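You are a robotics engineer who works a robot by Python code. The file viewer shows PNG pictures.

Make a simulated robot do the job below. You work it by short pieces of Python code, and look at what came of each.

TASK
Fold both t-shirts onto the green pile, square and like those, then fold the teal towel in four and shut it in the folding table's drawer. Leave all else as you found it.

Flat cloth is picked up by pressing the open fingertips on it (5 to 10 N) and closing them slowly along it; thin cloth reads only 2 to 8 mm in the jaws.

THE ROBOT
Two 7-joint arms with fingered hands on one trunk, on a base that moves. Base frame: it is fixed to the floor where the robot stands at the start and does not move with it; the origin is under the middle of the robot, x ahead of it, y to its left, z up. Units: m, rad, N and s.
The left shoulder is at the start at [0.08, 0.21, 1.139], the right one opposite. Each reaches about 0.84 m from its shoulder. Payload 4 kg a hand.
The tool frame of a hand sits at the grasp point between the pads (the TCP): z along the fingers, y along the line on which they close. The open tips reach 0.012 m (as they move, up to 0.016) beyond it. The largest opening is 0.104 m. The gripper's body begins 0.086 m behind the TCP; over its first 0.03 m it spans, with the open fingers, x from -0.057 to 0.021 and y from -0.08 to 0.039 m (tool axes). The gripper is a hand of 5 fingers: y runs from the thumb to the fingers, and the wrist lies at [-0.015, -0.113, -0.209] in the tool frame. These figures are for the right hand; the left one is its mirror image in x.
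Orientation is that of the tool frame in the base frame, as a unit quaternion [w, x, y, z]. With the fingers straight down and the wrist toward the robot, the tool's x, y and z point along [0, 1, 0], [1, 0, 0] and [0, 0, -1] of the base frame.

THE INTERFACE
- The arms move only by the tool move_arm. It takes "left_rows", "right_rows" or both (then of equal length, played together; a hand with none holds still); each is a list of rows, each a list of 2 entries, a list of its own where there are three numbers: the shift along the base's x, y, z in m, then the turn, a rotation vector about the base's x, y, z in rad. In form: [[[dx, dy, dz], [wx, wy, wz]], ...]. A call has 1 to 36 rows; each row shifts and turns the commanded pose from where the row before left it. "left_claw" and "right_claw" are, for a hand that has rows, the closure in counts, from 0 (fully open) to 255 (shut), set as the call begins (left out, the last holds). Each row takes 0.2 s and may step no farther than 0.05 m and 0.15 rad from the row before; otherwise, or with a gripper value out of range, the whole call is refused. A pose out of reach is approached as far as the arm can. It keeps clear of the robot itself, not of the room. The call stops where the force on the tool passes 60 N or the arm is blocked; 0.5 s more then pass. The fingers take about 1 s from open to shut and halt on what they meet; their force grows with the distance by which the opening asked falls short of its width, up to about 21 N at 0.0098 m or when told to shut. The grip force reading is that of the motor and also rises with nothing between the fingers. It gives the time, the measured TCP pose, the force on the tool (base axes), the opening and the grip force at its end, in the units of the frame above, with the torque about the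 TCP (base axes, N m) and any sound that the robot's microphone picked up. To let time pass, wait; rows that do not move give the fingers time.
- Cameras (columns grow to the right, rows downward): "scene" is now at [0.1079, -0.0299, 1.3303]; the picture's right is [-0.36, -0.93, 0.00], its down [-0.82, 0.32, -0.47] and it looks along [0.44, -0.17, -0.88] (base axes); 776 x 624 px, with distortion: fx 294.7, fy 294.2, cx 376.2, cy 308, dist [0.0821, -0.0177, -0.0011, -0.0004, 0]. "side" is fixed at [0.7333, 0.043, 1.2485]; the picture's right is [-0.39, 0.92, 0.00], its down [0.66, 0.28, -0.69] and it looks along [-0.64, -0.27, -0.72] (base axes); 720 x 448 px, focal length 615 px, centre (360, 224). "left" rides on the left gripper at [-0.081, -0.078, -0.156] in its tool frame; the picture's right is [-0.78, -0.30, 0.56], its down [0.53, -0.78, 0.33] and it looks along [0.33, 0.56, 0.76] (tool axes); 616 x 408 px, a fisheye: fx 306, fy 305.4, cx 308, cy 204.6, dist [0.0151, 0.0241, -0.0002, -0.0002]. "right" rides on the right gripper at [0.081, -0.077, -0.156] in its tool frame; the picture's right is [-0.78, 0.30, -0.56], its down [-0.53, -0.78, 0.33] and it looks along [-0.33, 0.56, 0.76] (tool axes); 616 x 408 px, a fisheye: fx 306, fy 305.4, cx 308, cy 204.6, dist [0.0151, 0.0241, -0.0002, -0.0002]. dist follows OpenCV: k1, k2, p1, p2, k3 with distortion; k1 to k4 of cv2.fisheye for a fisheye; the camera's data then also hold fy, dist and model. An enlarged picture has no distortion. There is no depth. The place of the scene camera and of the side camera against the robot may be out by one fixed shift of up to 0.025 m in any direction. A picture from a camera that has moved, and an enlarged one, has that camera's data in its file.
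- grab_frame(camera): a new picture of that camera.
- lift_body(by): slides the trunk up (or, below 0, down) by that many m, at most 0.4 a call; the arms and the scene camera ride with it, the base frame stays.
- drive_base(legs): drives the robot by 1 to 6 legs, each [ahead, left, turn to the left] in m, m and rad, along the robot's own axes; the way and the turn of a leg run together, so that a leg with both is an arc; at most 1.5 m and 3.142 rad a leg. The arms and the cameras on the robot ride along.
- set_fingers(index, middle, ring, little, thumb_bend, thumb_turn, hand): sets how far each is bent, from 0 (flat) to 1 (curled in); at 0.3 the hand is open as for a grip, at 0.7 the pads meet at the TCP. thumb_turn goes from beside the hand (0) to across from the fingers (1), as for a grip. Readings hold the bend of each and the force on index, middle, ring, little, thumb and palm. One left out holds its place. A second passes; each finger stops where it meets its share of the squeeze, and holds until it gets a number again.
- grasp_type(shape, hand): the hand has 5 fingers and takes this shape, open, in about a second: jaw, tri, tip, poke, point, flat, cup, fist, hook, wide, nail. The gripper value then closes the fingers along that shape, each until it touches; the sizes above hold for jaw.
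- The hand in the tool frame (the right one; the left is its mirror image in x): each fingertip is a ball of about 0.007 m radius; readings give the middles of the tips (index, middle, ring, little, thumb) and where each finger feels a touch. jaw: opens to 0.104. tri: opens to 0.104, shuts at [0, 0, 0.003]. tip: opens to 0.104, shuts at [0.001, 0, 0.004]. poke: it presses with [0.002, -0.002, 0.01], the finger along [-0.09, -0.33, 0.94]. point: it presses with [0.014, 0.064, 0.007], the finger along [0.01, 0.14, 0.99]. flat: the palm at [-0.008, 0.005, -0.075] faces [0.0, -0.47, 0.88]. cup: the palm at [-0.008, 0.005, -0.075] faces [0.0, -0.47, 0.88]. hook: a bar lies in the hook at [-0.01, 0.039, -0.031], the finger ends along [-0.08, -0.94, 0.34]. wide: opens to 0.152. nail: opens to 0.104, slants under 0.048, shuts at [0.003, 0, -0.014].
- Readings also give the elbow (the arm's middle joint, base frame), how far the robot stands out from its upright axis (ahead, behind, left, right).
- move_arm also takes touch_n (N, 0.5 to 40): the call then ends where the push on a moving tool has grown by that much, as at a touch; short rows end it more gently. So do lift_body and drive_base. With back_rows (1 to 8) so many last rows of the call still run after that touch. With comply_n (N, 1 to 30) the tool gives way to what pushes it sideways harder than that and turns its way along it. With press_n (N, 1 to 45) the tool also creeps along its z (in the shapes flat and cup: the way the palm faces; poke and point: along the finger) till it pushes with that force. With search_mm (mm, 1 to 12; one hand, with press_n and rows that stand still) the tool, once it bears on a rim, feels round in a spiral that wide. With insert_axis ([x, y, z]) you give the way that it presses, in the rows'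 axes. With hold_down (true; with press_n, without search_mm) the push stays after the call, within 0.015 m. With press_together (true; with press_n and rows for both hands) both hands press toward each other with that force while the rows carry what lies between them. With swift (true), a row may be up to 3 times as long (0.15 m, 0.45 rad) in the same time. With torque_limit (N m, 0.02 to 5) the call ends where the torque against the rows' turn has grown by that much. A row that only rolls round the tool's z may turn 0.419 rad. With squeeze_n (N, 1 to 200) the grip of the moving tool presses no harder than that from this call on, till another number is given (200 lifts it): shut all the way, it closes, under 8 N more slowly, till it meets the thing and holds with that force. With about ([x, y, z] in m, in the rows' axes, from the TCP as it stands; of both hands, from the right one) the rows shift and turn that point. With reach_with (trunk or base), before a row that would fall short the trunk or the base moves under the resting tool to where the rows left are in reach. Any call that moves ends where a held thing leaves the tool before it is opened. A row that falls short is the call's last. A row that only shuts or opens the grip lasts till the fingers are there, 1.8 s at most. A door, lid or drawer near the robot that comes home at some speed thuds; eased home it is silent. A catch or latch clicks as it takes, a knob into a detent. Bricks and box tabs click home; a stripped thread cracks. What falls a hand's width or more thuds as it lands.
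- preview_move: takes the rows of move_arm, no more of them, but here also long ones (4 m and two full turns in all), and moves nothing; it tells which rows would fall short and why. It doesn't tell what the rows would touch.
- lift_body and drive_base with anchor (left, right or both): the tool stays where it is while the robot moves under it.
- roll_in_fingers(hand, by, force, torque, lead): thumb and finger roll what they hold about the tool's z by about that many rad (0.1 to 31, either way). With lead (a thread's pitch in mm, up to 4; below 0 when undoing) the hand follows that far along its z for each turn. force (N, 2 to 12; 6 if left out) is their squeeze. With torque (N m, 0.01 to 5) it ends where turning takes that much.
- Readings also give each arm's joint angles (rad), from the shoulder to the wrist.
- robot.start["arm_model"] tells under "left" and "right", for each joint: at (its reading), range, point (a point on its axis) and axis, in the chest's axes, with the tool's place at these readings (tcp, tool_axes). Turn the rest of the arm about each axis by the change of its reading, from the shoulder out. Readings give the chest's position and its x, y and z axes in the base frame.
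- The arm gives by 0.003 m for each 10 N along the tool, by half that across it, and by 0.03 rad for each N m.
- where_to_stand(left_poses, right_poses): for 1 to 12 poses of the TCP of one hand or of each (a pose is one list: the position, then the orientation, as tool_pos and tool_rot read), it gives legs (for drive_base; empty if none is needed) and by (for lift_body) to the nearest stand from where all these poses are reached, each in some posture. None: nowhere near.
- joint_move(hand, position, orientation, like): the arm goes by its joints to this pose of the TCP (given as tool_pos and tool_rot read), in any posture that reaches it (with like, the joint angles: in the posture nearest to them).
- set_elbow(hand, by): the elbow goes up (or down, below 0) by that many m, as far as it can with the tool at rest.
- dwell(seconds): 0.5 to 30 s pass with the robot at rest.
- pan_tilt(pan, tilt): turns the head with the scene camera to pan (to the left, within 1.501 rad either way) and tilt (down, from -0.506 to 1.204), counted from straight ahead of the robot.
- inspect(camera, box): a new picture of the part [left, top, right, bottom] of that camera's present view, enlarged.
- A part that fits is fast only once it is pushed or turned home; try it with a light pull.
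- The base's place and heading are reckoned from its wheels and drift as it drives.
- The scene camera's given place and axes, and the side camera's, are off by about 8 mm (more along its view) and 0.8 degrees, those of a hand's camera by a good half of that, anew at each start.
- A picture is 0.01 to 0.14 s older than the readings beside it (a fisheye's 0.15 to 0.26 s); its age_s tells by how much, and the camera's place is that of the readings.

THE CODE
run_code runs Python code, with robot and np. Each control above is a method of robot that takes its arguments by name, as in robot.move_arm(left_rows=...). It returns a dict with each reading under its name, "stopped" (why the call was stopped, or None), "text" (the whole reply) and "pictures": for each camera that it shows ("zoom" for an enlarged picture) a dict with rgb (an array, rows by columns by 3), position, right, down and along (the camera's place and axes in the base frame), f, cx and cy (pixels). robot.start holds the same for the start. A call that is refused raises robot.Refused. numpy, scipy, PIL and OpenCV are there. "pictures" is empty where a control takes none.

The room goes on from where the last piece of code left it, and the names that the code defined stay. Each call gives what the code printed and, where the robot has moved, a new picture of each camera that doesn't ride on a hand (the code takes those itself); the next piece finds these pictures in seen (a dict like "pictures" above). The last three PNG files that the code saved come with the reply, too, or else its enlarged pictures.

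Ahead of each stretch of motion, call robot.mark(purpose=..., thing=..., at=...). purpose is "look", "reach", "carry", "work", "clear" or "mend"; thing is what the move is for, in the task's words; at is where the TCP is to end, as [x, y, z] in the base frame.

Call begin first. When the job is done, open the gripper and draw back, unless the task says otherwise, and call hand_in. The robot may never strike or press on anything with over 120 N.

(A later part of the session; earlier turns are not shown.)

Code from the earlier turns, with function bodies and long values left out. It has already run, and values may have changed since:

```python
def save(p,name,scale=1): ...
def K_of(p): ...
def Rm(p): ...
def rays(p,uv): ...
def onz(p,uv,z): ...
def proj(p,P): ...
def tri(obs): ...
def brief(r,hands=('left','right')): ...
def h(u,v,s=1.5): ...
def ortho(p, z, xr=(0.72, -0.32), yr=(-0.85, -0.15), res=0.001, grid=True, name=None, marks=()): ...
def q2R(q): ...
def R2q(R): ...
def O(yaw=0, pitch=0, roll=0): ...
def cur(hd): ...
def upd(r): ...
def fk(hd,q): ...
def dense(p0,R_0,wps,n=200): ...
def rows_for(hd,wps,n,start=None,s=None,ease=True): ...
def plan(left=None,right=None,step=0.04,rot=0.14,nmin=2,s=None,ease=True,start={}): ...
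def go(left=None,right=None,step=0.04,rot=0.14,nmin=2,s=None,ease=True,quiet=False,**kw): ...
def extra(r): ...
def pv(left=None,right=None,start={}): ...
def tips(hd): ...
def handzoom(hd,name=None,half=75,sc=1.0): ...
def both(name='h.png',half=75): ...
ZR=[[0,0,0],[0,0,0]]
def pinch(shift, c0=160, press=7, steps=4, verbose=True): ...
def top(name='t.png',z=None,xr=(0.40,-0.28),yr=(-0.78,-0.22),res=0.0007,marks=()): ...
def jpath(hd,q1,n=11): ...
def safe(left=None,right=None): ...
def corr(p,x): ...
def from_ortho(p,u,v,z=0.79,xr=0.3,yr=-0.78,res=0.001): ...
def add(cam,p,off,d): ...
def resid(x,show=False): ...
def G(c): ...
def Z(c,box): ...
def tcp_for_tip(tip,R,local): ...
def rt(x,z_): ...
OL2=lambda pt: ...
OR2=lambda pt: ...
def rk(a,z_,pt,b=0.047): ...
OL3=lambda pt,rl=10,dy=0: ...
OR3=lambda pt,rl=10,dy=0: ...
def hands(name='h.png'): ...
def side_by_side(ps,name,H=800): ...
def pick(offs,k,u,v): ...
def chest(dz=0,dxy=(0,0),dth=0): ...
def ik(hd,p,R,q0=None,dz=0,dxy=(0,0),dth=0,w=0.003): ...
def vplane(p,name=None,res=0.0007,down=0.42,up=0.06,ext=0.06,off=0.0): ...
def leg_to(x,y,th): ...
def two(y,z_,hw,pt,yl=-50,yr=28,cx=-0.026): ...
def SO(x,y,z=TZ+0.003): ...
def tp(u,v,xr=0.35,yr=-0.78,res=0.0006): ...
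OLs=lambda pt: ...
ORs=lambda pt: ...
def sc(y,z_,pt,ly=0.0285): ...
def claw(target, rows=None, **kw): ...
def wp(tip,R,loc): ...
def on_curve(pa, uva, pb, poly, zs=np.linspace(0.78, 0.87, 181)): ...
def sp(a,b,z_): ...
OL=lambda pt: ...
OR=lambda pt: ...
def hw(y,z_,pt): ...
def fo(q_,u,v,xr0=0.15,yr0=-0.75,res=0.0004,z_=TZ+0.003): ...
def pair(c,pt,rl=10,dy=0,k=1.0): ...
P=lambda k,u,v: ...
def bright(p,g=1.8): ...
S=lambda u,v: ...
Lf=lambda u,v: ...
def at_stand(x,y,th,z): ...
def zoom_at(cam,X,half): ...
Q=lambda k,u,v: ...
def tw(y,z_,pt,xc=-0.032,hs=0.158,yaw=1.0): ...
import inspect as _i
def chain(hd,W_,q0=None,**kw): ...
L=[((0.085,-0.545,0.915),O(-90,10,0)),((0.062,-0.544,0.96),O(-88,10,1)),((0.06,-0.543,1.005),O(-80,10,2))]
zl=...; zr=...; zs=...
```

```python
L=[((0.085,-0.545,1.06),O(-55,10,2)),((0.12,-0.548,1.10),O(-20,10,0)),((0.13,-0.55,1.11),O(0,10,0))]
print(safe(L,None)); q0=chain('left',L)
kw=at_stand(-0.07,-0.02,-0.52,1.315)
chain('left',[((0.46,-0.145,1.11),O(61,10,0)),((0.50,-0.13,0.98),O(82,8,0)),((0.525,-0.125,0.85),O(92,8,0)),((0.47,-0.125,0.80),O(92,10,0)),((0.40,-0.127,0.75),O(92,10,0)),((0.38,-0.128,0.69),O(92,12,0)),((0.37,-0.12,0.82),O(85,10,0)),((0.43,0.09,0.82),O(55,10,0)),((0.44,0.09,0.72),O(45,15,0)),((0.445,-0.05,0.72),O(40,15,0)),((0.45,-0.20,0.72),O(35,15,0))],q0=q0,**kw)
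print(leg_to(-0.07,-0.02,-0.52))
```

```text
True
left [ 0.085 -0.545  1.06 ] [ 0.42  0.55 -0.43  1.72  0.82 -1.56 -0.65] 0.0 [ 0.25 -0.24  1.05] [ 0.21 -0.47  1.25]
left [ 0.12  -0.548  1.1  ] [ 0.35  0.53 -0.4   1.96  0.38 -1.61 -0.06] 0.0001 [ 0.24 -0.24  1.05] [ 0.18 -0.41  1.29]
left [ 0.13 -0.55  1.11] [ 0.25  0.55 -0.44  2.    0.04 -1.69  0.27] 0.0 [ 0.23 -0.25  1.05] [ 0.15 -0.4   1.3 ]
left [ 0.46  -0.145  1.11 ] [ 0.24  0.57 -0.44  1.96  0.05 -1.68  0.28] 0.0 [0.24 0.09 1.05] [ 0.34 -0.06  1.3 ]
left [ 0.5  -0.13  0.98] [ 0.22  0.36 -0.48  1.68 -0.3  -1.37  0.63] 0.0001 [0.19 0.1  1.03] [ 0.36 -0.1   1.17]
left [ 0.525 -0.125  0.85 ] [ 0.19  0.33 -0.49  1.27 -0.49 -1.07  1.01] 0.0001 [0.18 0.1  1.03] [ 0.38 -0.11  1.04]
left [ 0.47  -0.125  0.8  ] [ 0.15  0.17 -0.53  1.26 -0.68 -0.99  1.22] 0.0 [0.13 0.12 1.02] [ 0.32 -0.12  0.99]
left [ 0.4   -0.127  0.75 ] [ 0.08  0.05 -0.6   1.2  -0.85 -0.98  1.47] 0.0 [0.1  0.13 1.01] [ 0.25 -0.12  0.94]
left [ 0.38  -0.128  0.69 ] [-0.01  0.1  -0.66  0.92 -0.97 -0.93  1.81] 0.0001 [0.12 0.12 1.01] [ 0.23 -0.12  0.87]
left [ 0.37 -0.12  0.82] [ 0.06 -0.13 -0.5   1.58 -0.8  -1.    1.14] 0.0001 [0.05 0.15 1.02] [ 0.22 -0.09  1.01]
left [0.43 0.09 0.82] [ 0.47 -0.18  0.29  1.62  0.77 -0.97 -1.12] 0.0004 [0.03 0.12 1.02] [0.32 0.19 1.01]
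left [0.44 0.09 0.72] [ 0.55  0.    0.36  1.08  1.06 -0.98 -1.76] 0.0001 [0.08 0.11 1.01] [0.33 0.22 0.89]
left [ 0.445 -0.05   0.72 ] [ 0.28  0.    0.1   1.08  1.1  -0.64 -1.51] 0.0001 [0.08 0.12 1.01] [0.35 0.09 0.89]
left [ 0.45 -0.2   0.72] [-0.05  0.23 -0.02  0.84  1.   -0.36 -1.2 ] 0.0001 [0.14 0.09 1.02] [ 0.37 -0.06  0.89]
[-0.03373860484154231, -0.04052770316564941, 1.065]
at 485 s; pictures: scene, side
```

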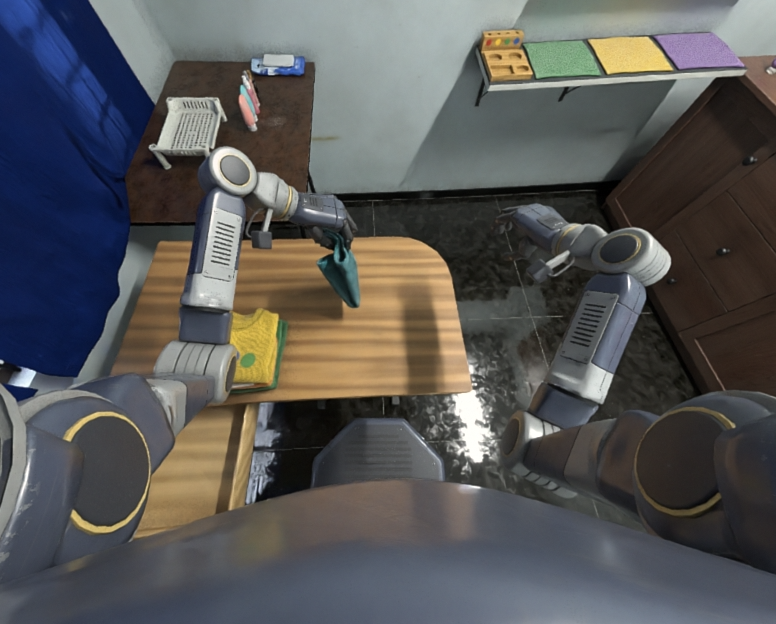

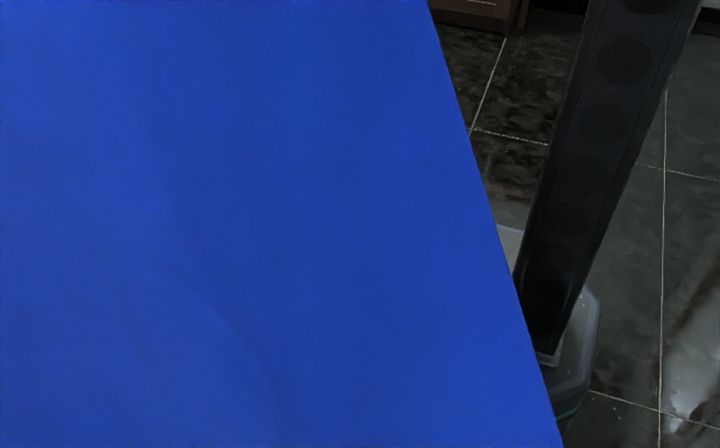

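```python
robot.mark(purpose='carry',thing='teal towel',at=[0.46,-0.145,1.11])
r=go(L,None,step=0.025,rot=0.11,s=[0,.33,.75,1])
zr=zoom_at('right',(0.13,-0.55,1.03),110); save(zr,'b.png',1.0)
if not r['stopped'] and r['left_width']>0.003:
    r=upd(robot.drive_base(legs=[leg_to(-0.07,-0.02,-0.52)])); brief(r); extra(r)
    hands('a.png'); s=G('scene'); save(s,'s.png',1.6)
```

```text
rows 17
t=488.5 stopped=None base=[-0.0205, -0.0288, -1.585] chest=[-0.0248, -0.0329, 1.3167]
 left: pos=[0.1285, -0.5502, 1.1104] rot=[0.09, 0.996, 0.0, 0.002] F=[0.0, -0.2, -0.7] w=0.0013 gf=21.1 ff=[0.1, 0.0, 0.0, 0.1, 0.0, 0.0] elbow=[0.2289, -0.2478, 1.0515] q=[0.265, 0.552, -0.473, 2.007, 0.047, -1.693, 0.286]
   > left joints allow a turn about the tool's z of: [3.84, -3.316]
at 490 s; pictures: scene, side, b.png
```

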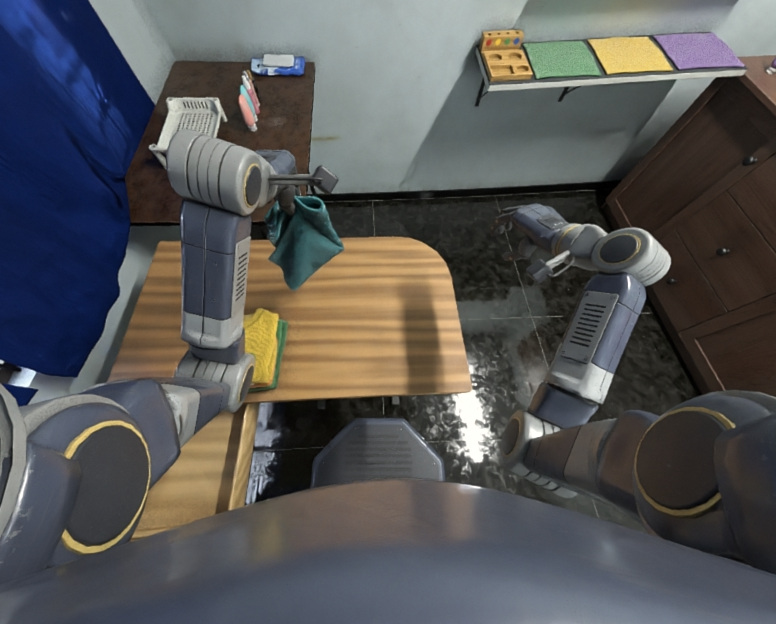

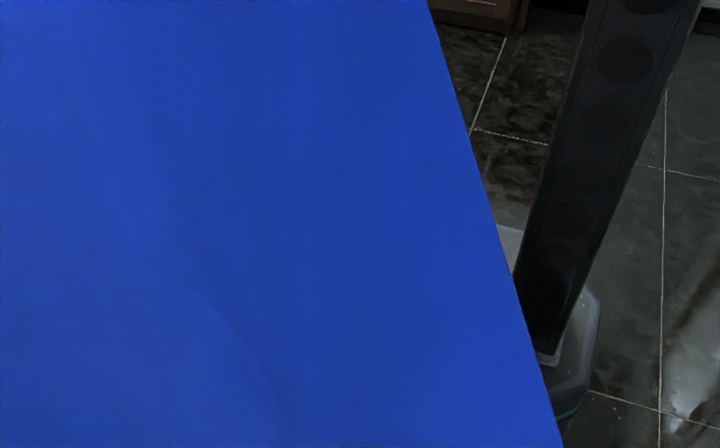

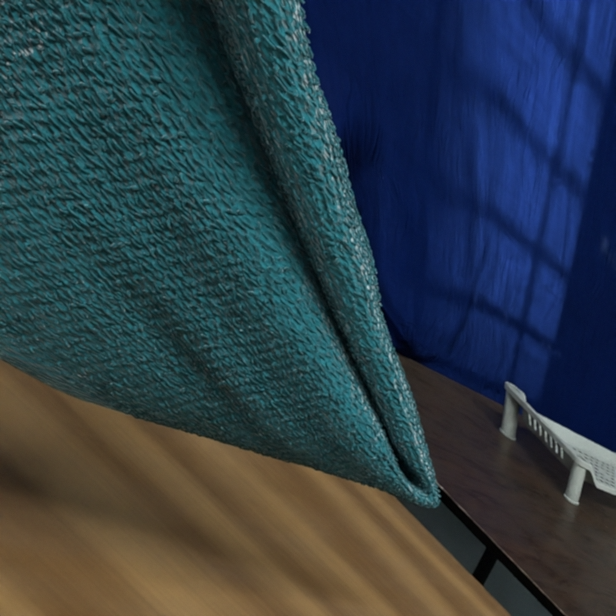

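```python
a,b=hands('a.png'); zs=zoom_at('scene',(0.12,-0.53,1.02),70); zl=handzoom('left',half=145)
o=side_by_side([bright(zl,1.6),bright(zs,1.5)],'b.png',900)
print(r['text'])
```

```text
clock: 488.5
left_tool_pos: [0.1285, -0.5502, 1.1104]
left_tool_rot: [0.09, 0.996, 0.0, 0.002]
left_force: [0.0, -0.2, -0.7]
left_moment: [0.03, 0.0, -0.05]
left_width: 0.0013
left_grasp_force: 21.1
left_shape: jaw
left_bend: [0.69, 0.66, 0.71, 0.71, 0.69, 1.0]
left_finger forces: [0.1, 0.0, 0.0, 0.1, 0.0, 0.0]
left_fingertips: [[-0.003, 0.0071, 0.0035], [0.0116, 0.0116, 0.005], [0.0281, 0.0041, 0.0012], [0.0426, 0.0041, -0.0134], [0.006, -0.0081, 0.0022]]
left_joint angles: [0.265, 0.552, -0.473, 2.007, 0.047, -1.693, 0.286]
left_elbow: [0.2289, -0.2478, 1.0515]
right_tool_pos: [-0.2908, -0.5455, 1.0058]
right_tool_rot: [0.17, 0.967, 0.187, 0.033]
right_force: [0.2, 0.5, -1.0]
right_moment: [-0.02, -0.02, 0.04]
right_width: 0.041
right_grasp_force: 0.1
right_shape: jaw
right_bend: [0.54, 0.54, 0.54, 0.54, 0.55, 1.0]
right_finger forces: [0.0, 0.0, 0.0, 0.1, 0.1, 0.1]
right_fingertips: [[0.0059, 0.0275, 0.0042], [-0.0116, 0.0284, 0.0032], [-0.0275, 0.0294, -0.0005], [-0.043, 0.0304, -0.0115], [-0.0003, -0.0289, 0.0032]]
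right_joint angles: [0.538, 0.215, -0.11, 1.799, 0.714, -1.279, -0.757]
right_elbow: [-0.2618, -0.1449, 1.0176]
left joints allow a turn about the tool's z of: [3.84, -3.316]
trunk travel left (down, up): [-0.69, 0.15]
robot x, y, heading: [-0.0205, -0.0288, -1.585]
stands out: [0.573, 0.27, 0.313, 0.398]
chest position: [-0.0248, -0.0329, 1.3167]
chest axes: [[-0.013, -0.9999, -0.0023], [0.9999, -0.013, 0.0003], [-0.0003, -0.0023, 1.0]]
head pan, tilt: [0.002, 1.1]
at 492 s; pictures: a.png
```

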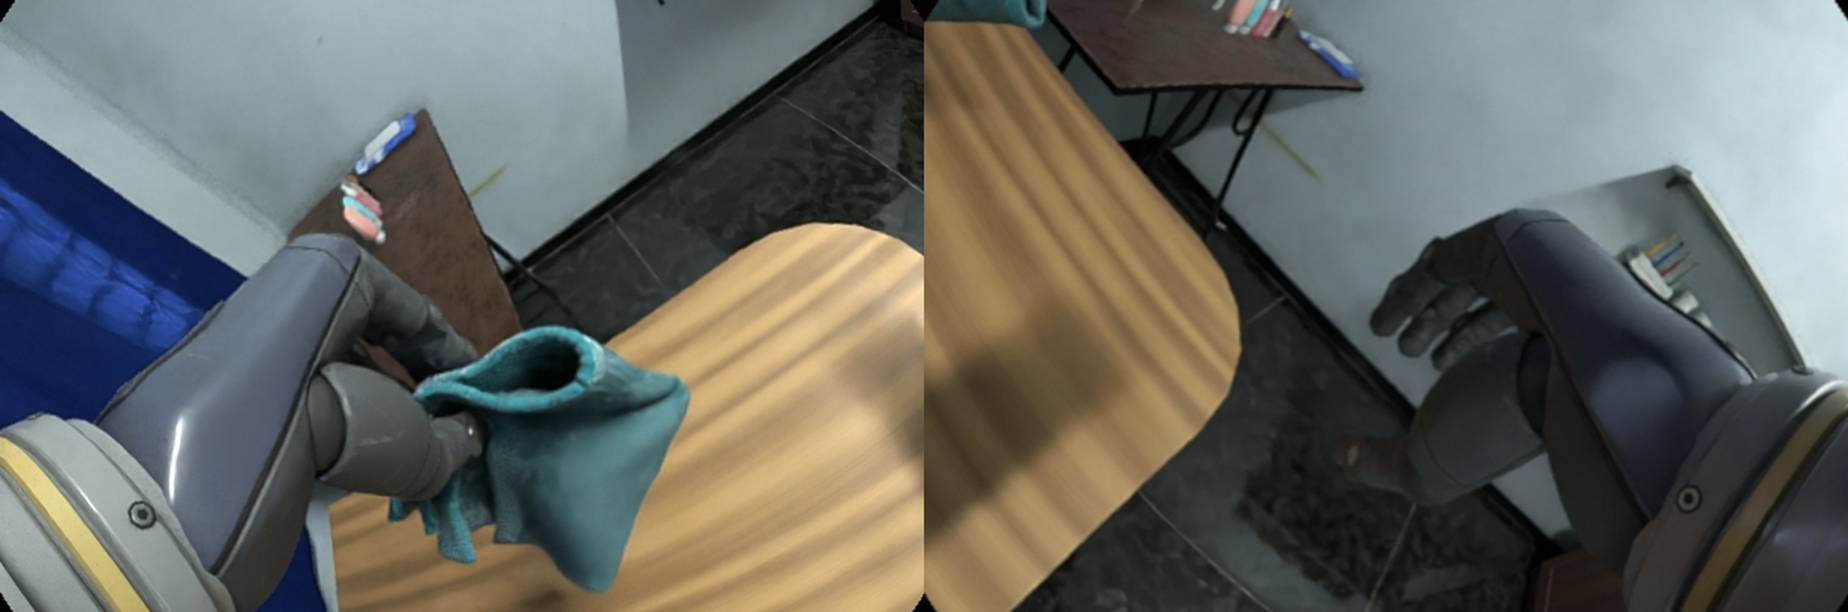

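View /tmp/b.png

```text
The path /tmp/b.png does not exist. Please provide a valid path.
```

```python
zs=zoom_at('scene',(0.12,-0.53,1.02),70); zl=Z('left',[240,190,480,408])
o=side_by_side([bright(zl,1.5),bright(zs,1.5)],'c.png',880)
```

```text
at 492 s; pictures: c.png
```

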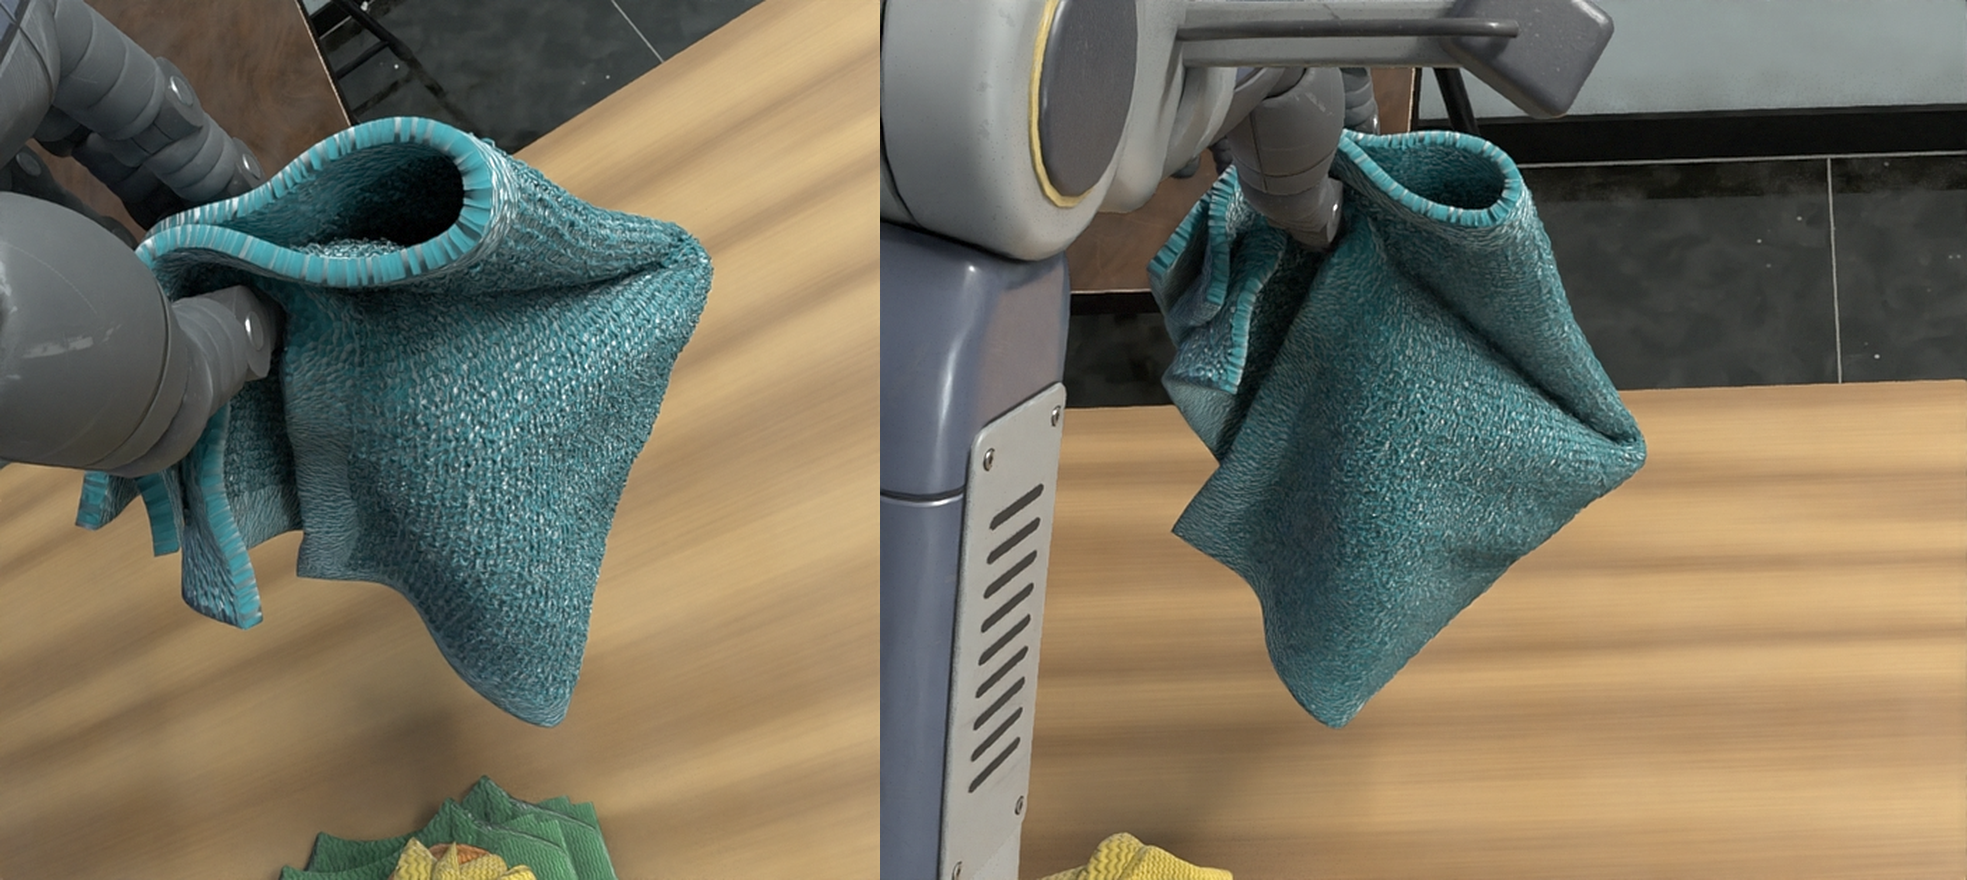

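```python
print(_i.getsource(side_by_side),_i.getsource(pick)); print(o)
for nm,a_,b_ in (('K',(299,576),(1172,531)),('V',(555,726),(1338,725)),('C',(712,262),(1645,455)),('c2',(250,628),(1236,392)),('c3',(165,555),(1213,305)),('c4',(85,528),(1150,268))):
    X,e=tri([(zl,pick(o,*a_) if False else np.array([[a_[0]*zl['rgb'].shape[0]/880,a_[1]*zl['rgb'].shape[0]/880]])),(zs,np.array([[(b_[0]-880)*zs['rgb'].shape[0]/880,b_[1]*zs['rgb'].shape[0]/880]]))])
    print(nm,X.round(3),np.round(e,4))
print(zl['rgb'].shape,zs['rgb'].shape)
```

```text
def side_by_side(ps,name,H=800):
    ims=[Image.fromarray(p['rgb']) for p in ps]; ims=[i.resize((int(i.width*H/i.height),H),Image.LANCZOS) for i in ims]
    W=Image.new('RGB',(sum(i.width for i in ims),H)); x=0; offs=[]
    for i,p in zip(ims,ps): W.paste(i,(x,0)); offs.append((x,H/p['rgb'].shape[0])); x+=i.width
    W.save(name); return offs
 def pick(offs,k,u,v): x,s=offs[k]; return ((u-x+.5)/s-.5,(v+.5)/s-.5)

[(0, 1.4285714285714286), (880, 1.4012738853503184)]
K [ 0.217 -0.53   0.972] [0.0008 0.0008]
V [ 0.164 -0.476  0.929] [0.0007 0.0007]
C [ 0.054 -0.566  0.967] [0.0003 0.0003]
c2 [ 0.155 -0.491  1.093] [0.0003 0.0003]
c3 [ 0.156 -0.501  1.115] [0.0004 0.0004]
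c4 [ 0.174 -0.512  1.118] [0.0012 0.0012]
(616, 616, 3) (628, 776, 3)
at 492 s; pictures: none, as the robot has not moved
```

```python
M1=[((0.07,-0.48,1.07),O(-3,6,0)),((0.0,-0.41,1.015),O(-6,0,0)),((-0.012,-0.40,0.965),O(-8,-4,0))]
M2=[((-0.014,-0.415,0.935),O(-8,-7,0)),((-0.015,-0.47,0.90),O(-7,-11,0)),((-0.015,-0.525,0.858),O(-5,-14,0)),((-0.015,-0.558,0.818),O(-3,-16,0))]
print(safe(M1+M2,None)); chain('left',M1+M2)
robot.mark(purpose='mend',thing='teal towel',at=[-0.015,-0.558,0.818])
if safe(M1+M2,None):
    r=go(M1+M2[:2],None,step=0.025,s=[0,.28,.56,.70,.82,1])
    zs=zoom_at('scene',(0.0,-0.42,0.83),70); zl=Z('left',[230,170,520,408]); zr=zoom_at('right',(0.0,-0.42,0.83),100)
    o=side_by_side([bright(zl,1.4),bright(zs,1.4)],'c.png',800); save(bright(zr,1.3),'d.png',1.0)
```

```text
True
left [ 0.07 -0.48  1.07] [ 0.16  0.36 -0.6   2.13 -0.1  -1.74  0.39] 0.0 [ 0.21 -0.2   1.03] [ 0.09 -0.35  1.27]
left [ 0.    -0.41   1.015] [-0.    0.2  -0.75  2.11 -0.26 -1.74  0.58] 0.0 [ 0.2  -0.16  1.02] [ 0.03 -0.3   1.22]
left [-0.012 -0.4    0.965] [ 0.01  0.11 -0.76  2.01 -0.26 -1.61  0.57] 0.0 [ 0.2  -0.13  1.02] [ 0.02 -0.3   1.18]
left [-0.014 -0.415  0.935] [ 0.02  0.14 -0.74  1.89 -0.2  -1.55  0.56] 0.0 [ 0.2  -0.14  1.02] [ 0.01 -0.33  1.16]
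left [-0.015 -0.47   0.9  ] [ 0.01  0.31 -0.68  1.61 -0.05 -1.47  0.57] 0.0 [ 0.2  -0.19  1.03] [ 0.01 -0.4   1.13]
left [-0.015 -0.525  0.858] [-0.04  0.47 -0.63  1.28  0.05 -1.33  0.58] 0.0 [ 0.19 -0.23  1.04] [ 0.01 -0.47  1.09]
left [-0.015 -0.558  0.818] [-0.1   0.58 -0.6   0.99  0.11 -1.18  0.6 ] 0.0 [ 0.18 -0.26  1.06] [ 0.   -0.51  1.05]
rows 23
t=496.6 stopped=None base=[-0.0205, -0.0288, -1.585] chest=[-0.0254, -0.0328, 1.3139]
 left: pos=[-0.0141, -0.4708, 0.9007] rot=[-0.1, 0.993, -0.061, 0.005] F=[-0.1, -0.6, -0.1] w=0.0 gf=21.0 ff=[0.0, 0.1, 0.0, 0.0, 0.1, 0.1] elbow=[0.2008, -0.1901, 1.0267] q=[0.037, 0.319, -0.71, 1.621, -0.031, -1.487, 0.576]
   > left joints allow a turn about the tool's z of: [2.967, -1.047]
at 497 s; pictures: scene, side, c.png, d.png
```

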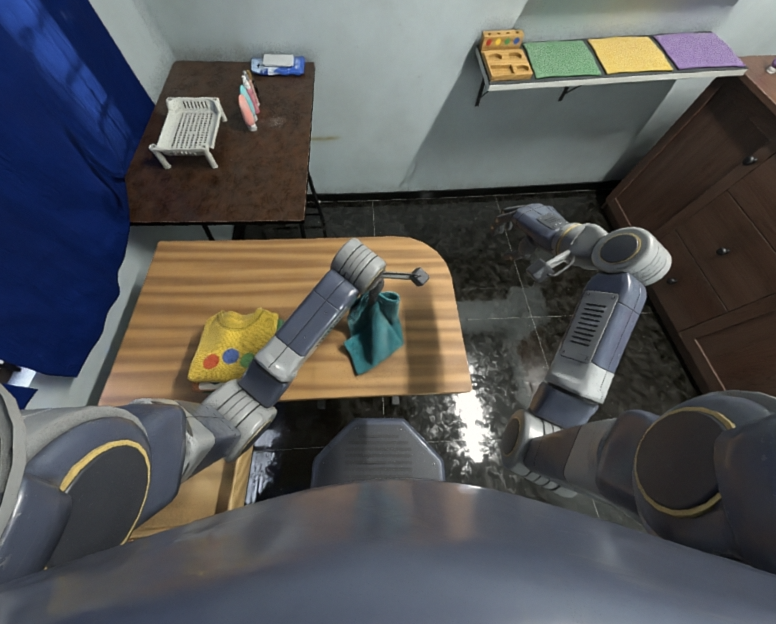

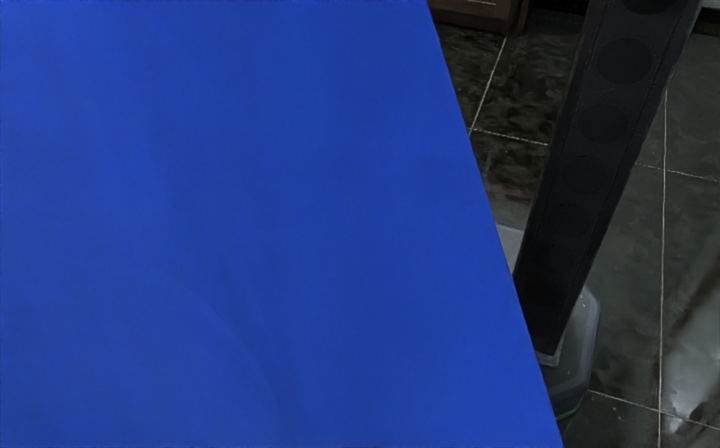

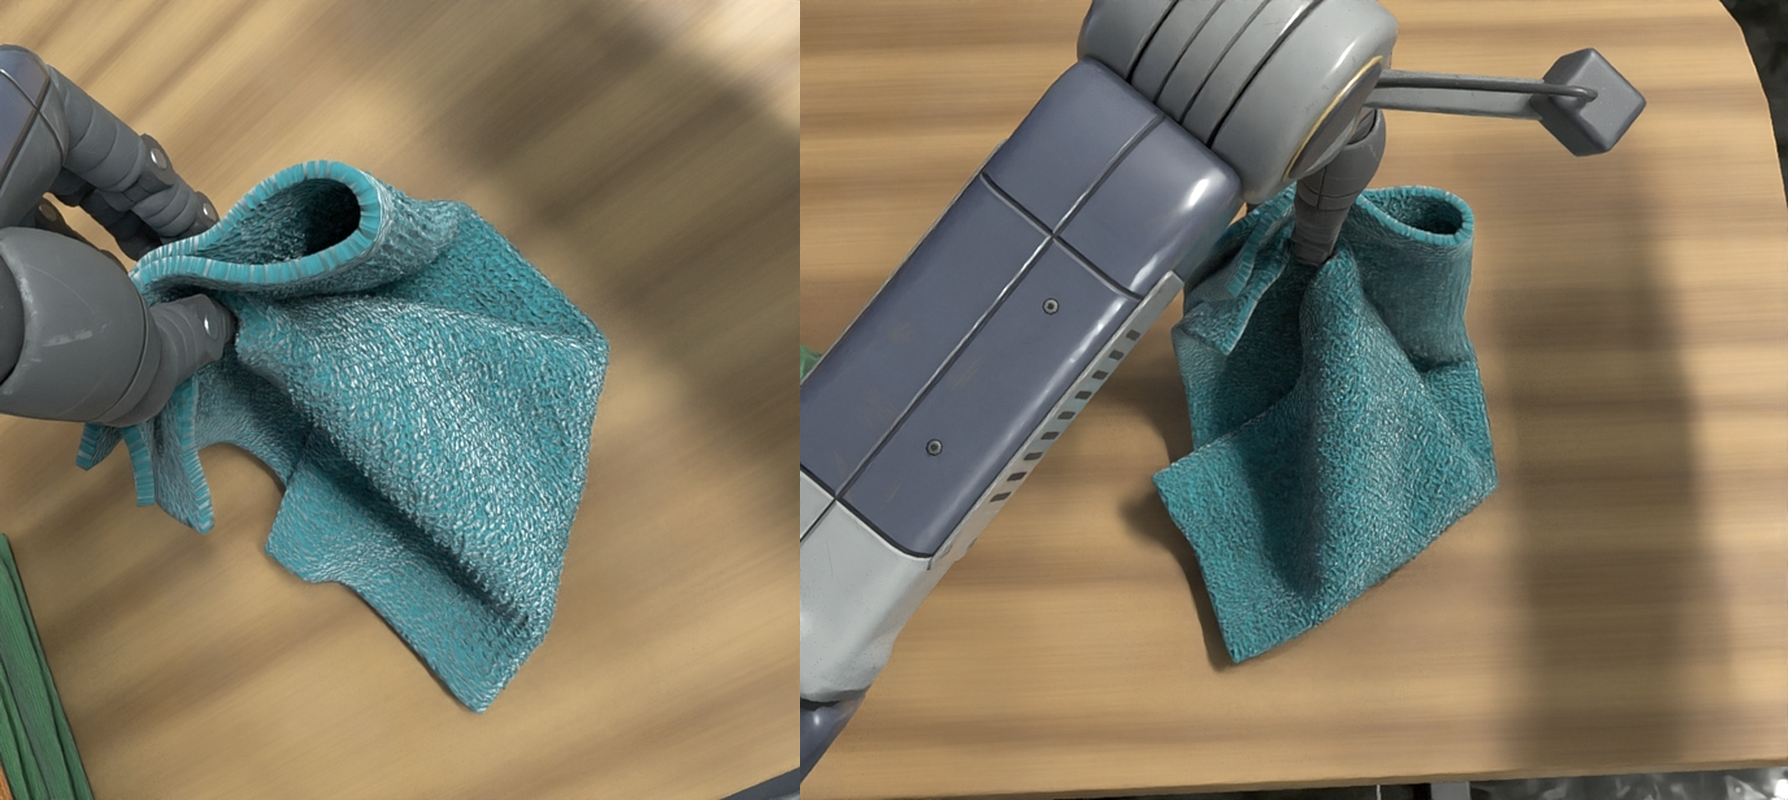

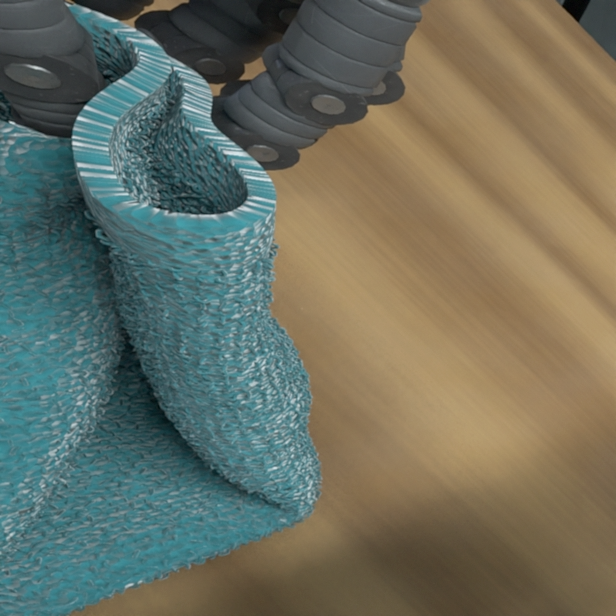

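```python
M3=[((-0.015,-0.525,0.862),O(-5,-14,0)),((-0.016,-0.565,0.82),O(-3,-16,0))]
r=go(M3,None,step=0.022)
zs=zoom_at('scene',(0.0,-0.46,0.80),65); zl=Z('left',[230,170,520,408])
o=side_by_side([bright(zl,1.4),bright(zs,1.4)],'c.png',800); q=top('t.png',xr=(0.25,-0.20),yr=(-0.68,-0.26),res=0.0006)
```

```text
rows 8
t=498.8 stopped=None base=[-0.0205, -0.0288, -1.585] chest=[-0.0256, -0.0332, 1.3139]
 left: pos=[-0.0175, -0.5631, 0.8204] rot=[-0.139, 0.99, -0.027, 0.005] F=[0.3, 1.1, -0.4] w=0.0 gf=20.5 ff=[0.0, 0.0, 0.0, 0.0, 0.0, 0.0] elbow=[0.182, -0.2652, 1.0569] q=[-0.089, 0.595, -0.628, 0.991, 0.126, -1.189, 0.611]
   > left joints allow a turn about the tool's z of: [1.396, -1.047]
at 499 s; pictures: scene, side, c.png, t.png
```

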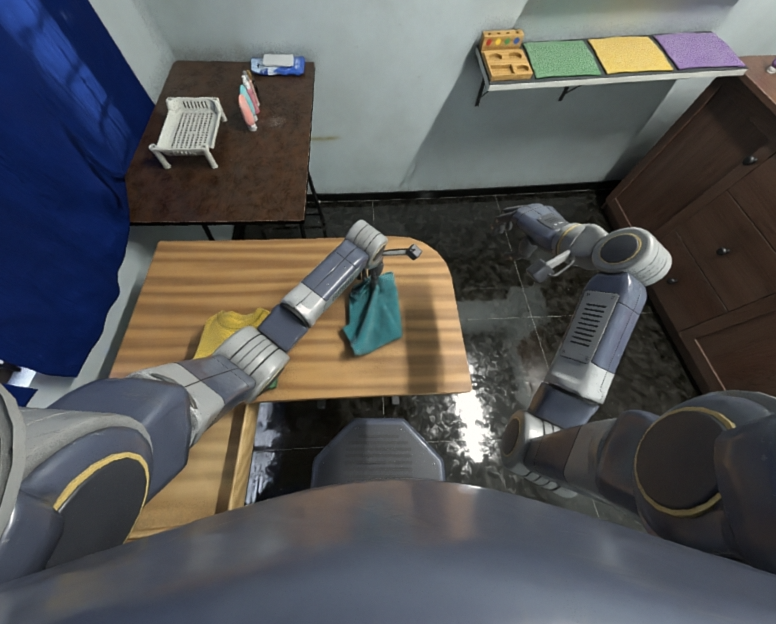

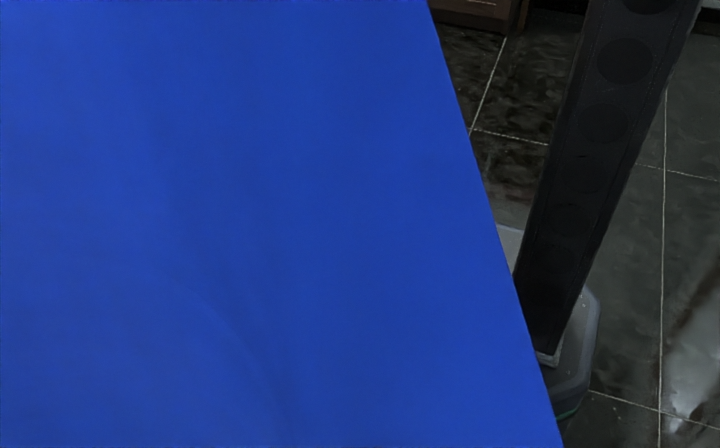

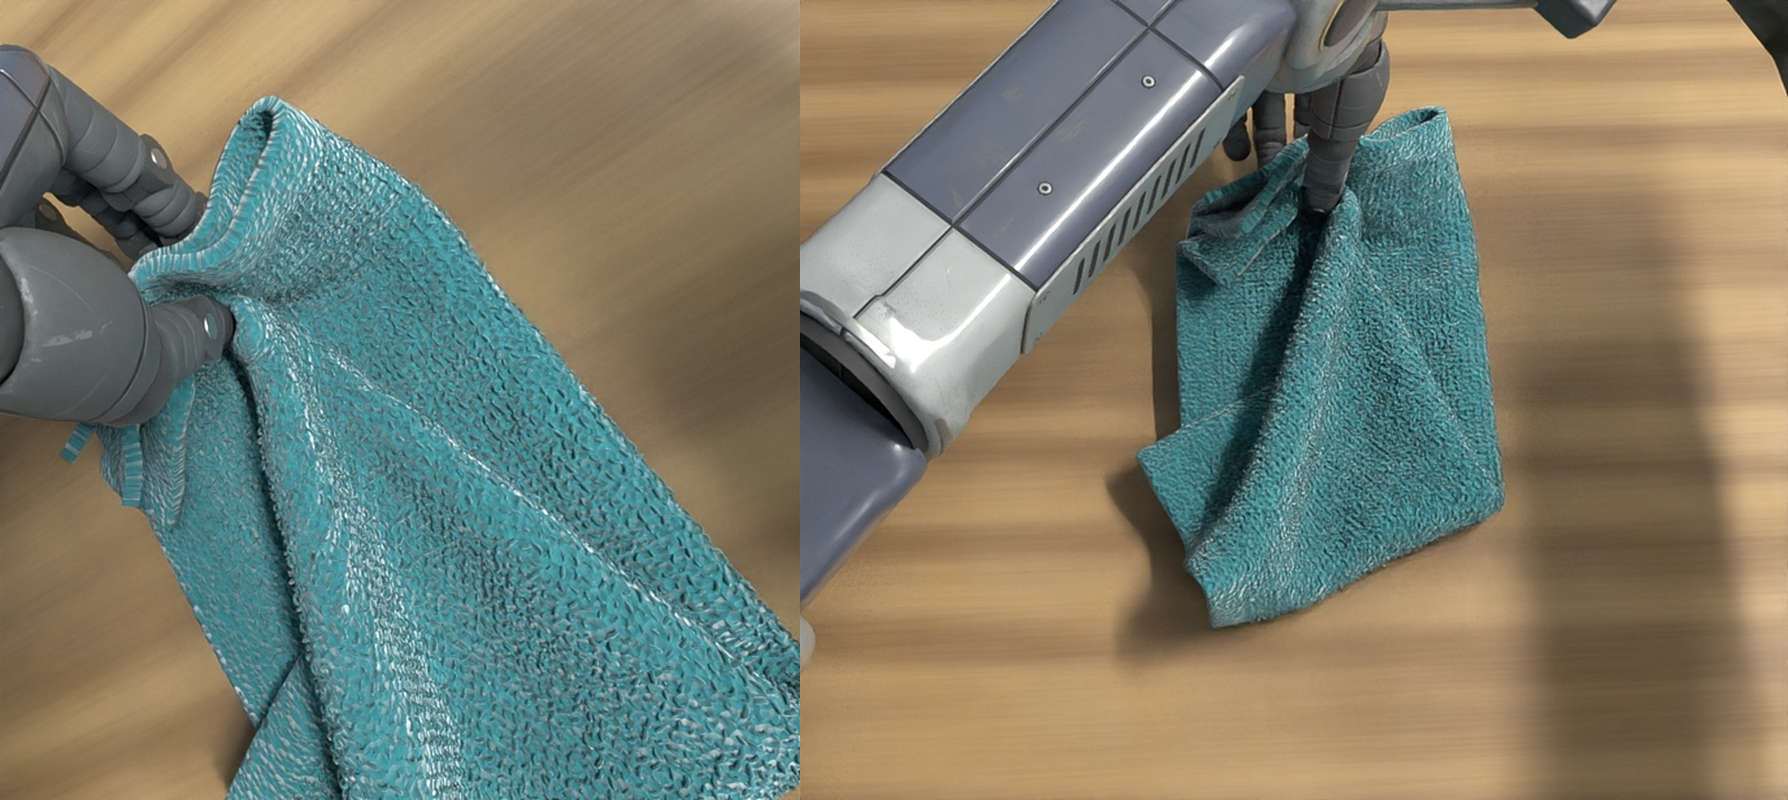

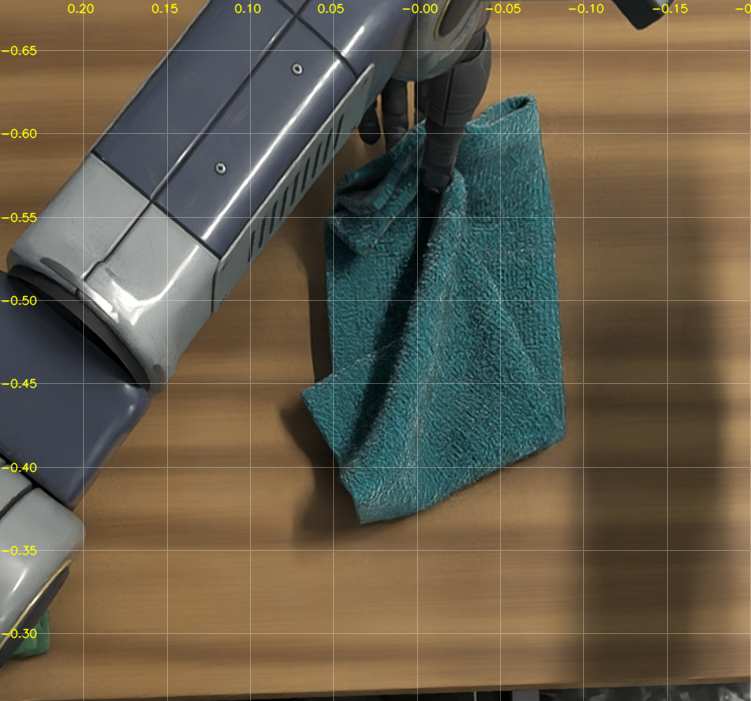

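```python
for nm,a_,b_ in (('c2',(176,524),(1222,286)),('c3',(131,505),(1247,230))):
    X,e=tri([(zl,pick(o,0,*a_)),(zs,pick(o,1,*b_))]); print(nm,X.round(3),np.round(e,4))
zs2=zoom_at('scene',(0.02,-0.54,0.82),30); zl2=Z('left',[250,250,380,380]); zr2=zoom_at('right',(0.0,-0.52,0.82),90)
o2=side_by_side([bright(zl2,1.3),bright(zs2,1.4)],'c.png',800); save(bright(zr2,1.2),'d.png',1.0); hands('a.png')
```

```text
c2 [ 0.031 -0.509  0.815] [0.0008 0.0008]
c3 [ 0.02  -0.521  0.844] [0. 0.]
at 499 s; pictures: c.png, d.png, a.png
```

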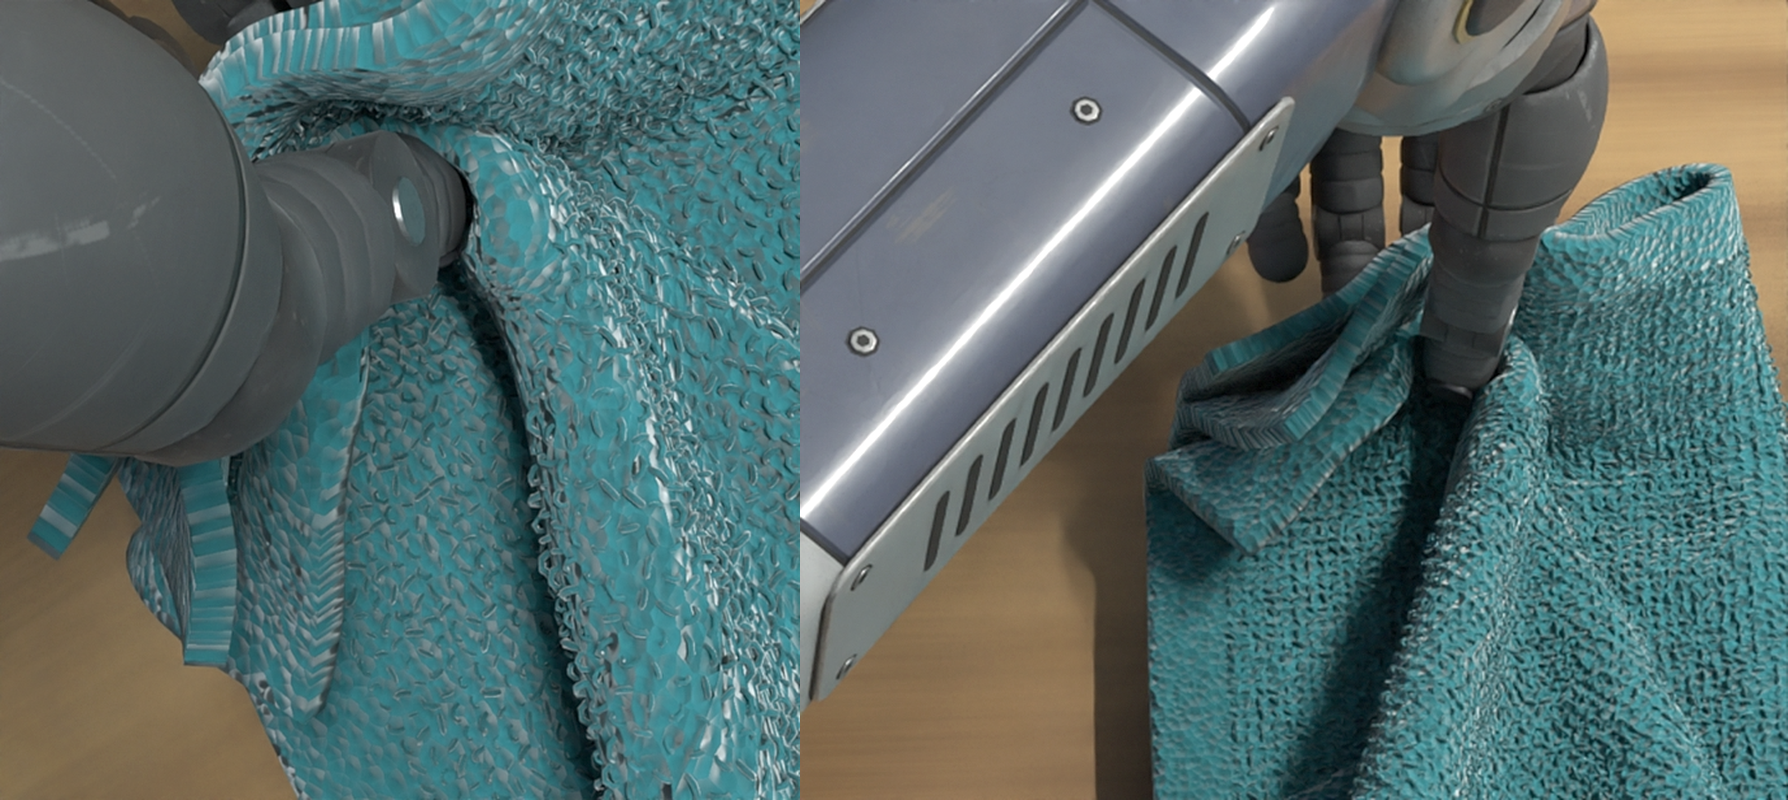

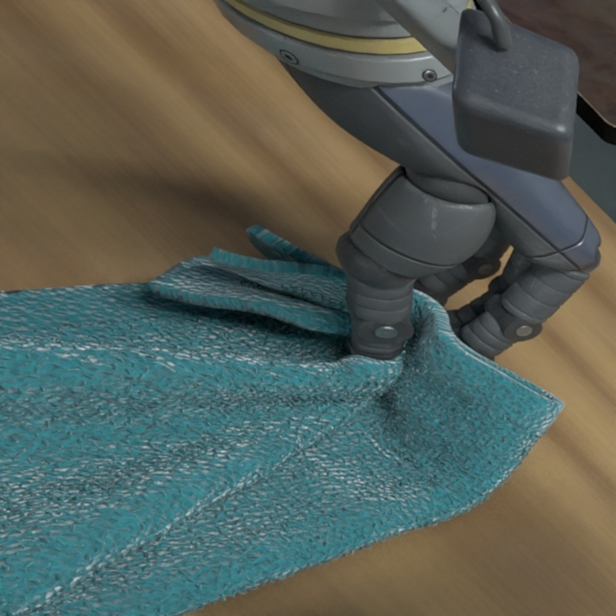

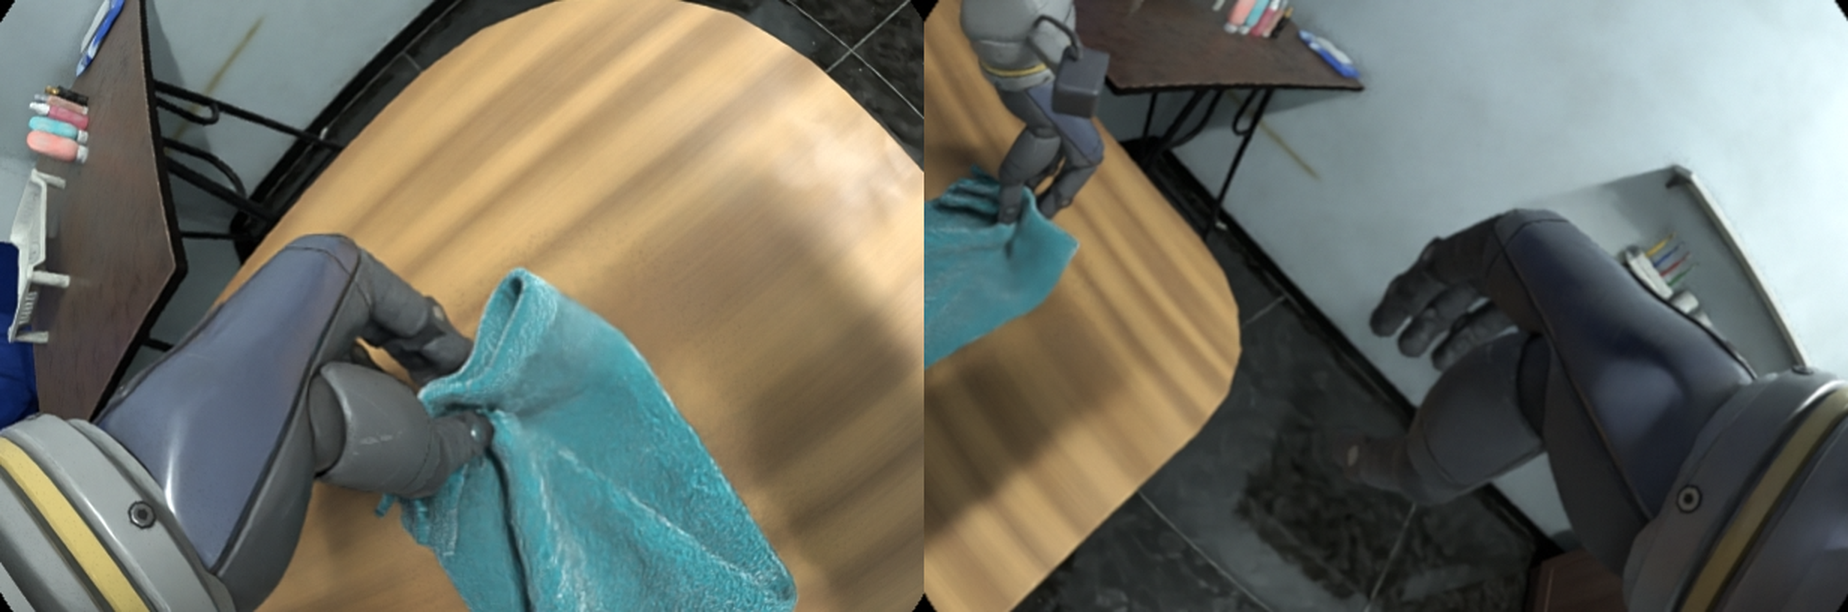

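```python
B1=[((-0.004,-0.567,0.818),O(-3,-11,0)),((0.014,-0.585,0.816),O(-3,-6,0)),((0.03,-0.61,0.815),O(-3,-2,0)),((0.04,-0.635,0.822),O(-3,0,0)),((0.046,-0.643,0.85),O(-3,2,0))]
print(safe(B1,None))
robot.mark(purpose='mend',thing='teal towel',at=[0.046,-0.643,0.85])
rows=[ZR,ZR]+plan(B1,None,0.012,0.14,2,None,False)['left_rows']; print(len(rows))
r=upd(robot.move_arm(left_rows=rows,left_claw=180)); brief(r,['left']); extra(r)
zs=zoom_at('scene',(0.0,-0.48,0.80),65); zl=Z('left',[250,170,616,408]); zr=zoom_at('right',(0.0,-0.52,0.80),100)
o=side_by_side([bright(zl,1.3),bright(zs,1.3)],'c.png',740); q=top('t.png',xr=(0.25,-0.20),yr=(-0.68,-0.26),res=0.0006); save(bright(zr,1.2),'d.png',1.0)
```

```text
True
18
t=503.6 stopped=None base=[-0.0205, -0.0288, -1.585] chest=[-0.0248, -0.033, 1.3144]
 left: pos=[0.0497, -0.6441, 0.8488] rot=[0.02, 0.999, -0.025, 0.0] F=[0.6, 0.3, 0.0] w=0.0301 gf=0.2 ff=[0.0, 0.1, 0.0, 0.0, 0.1, 0.1] elbow=[0.2112, -0.2562, 1.0509] q=[0.105, 0.55, -0.648, 1.063, -0.01, -0.902, 0.538]
   > left joints allow a turn about the tool's z of: [1.571, -1.396]
at 504 s; pictures: scene, side, c.png, t.png, d.png
```

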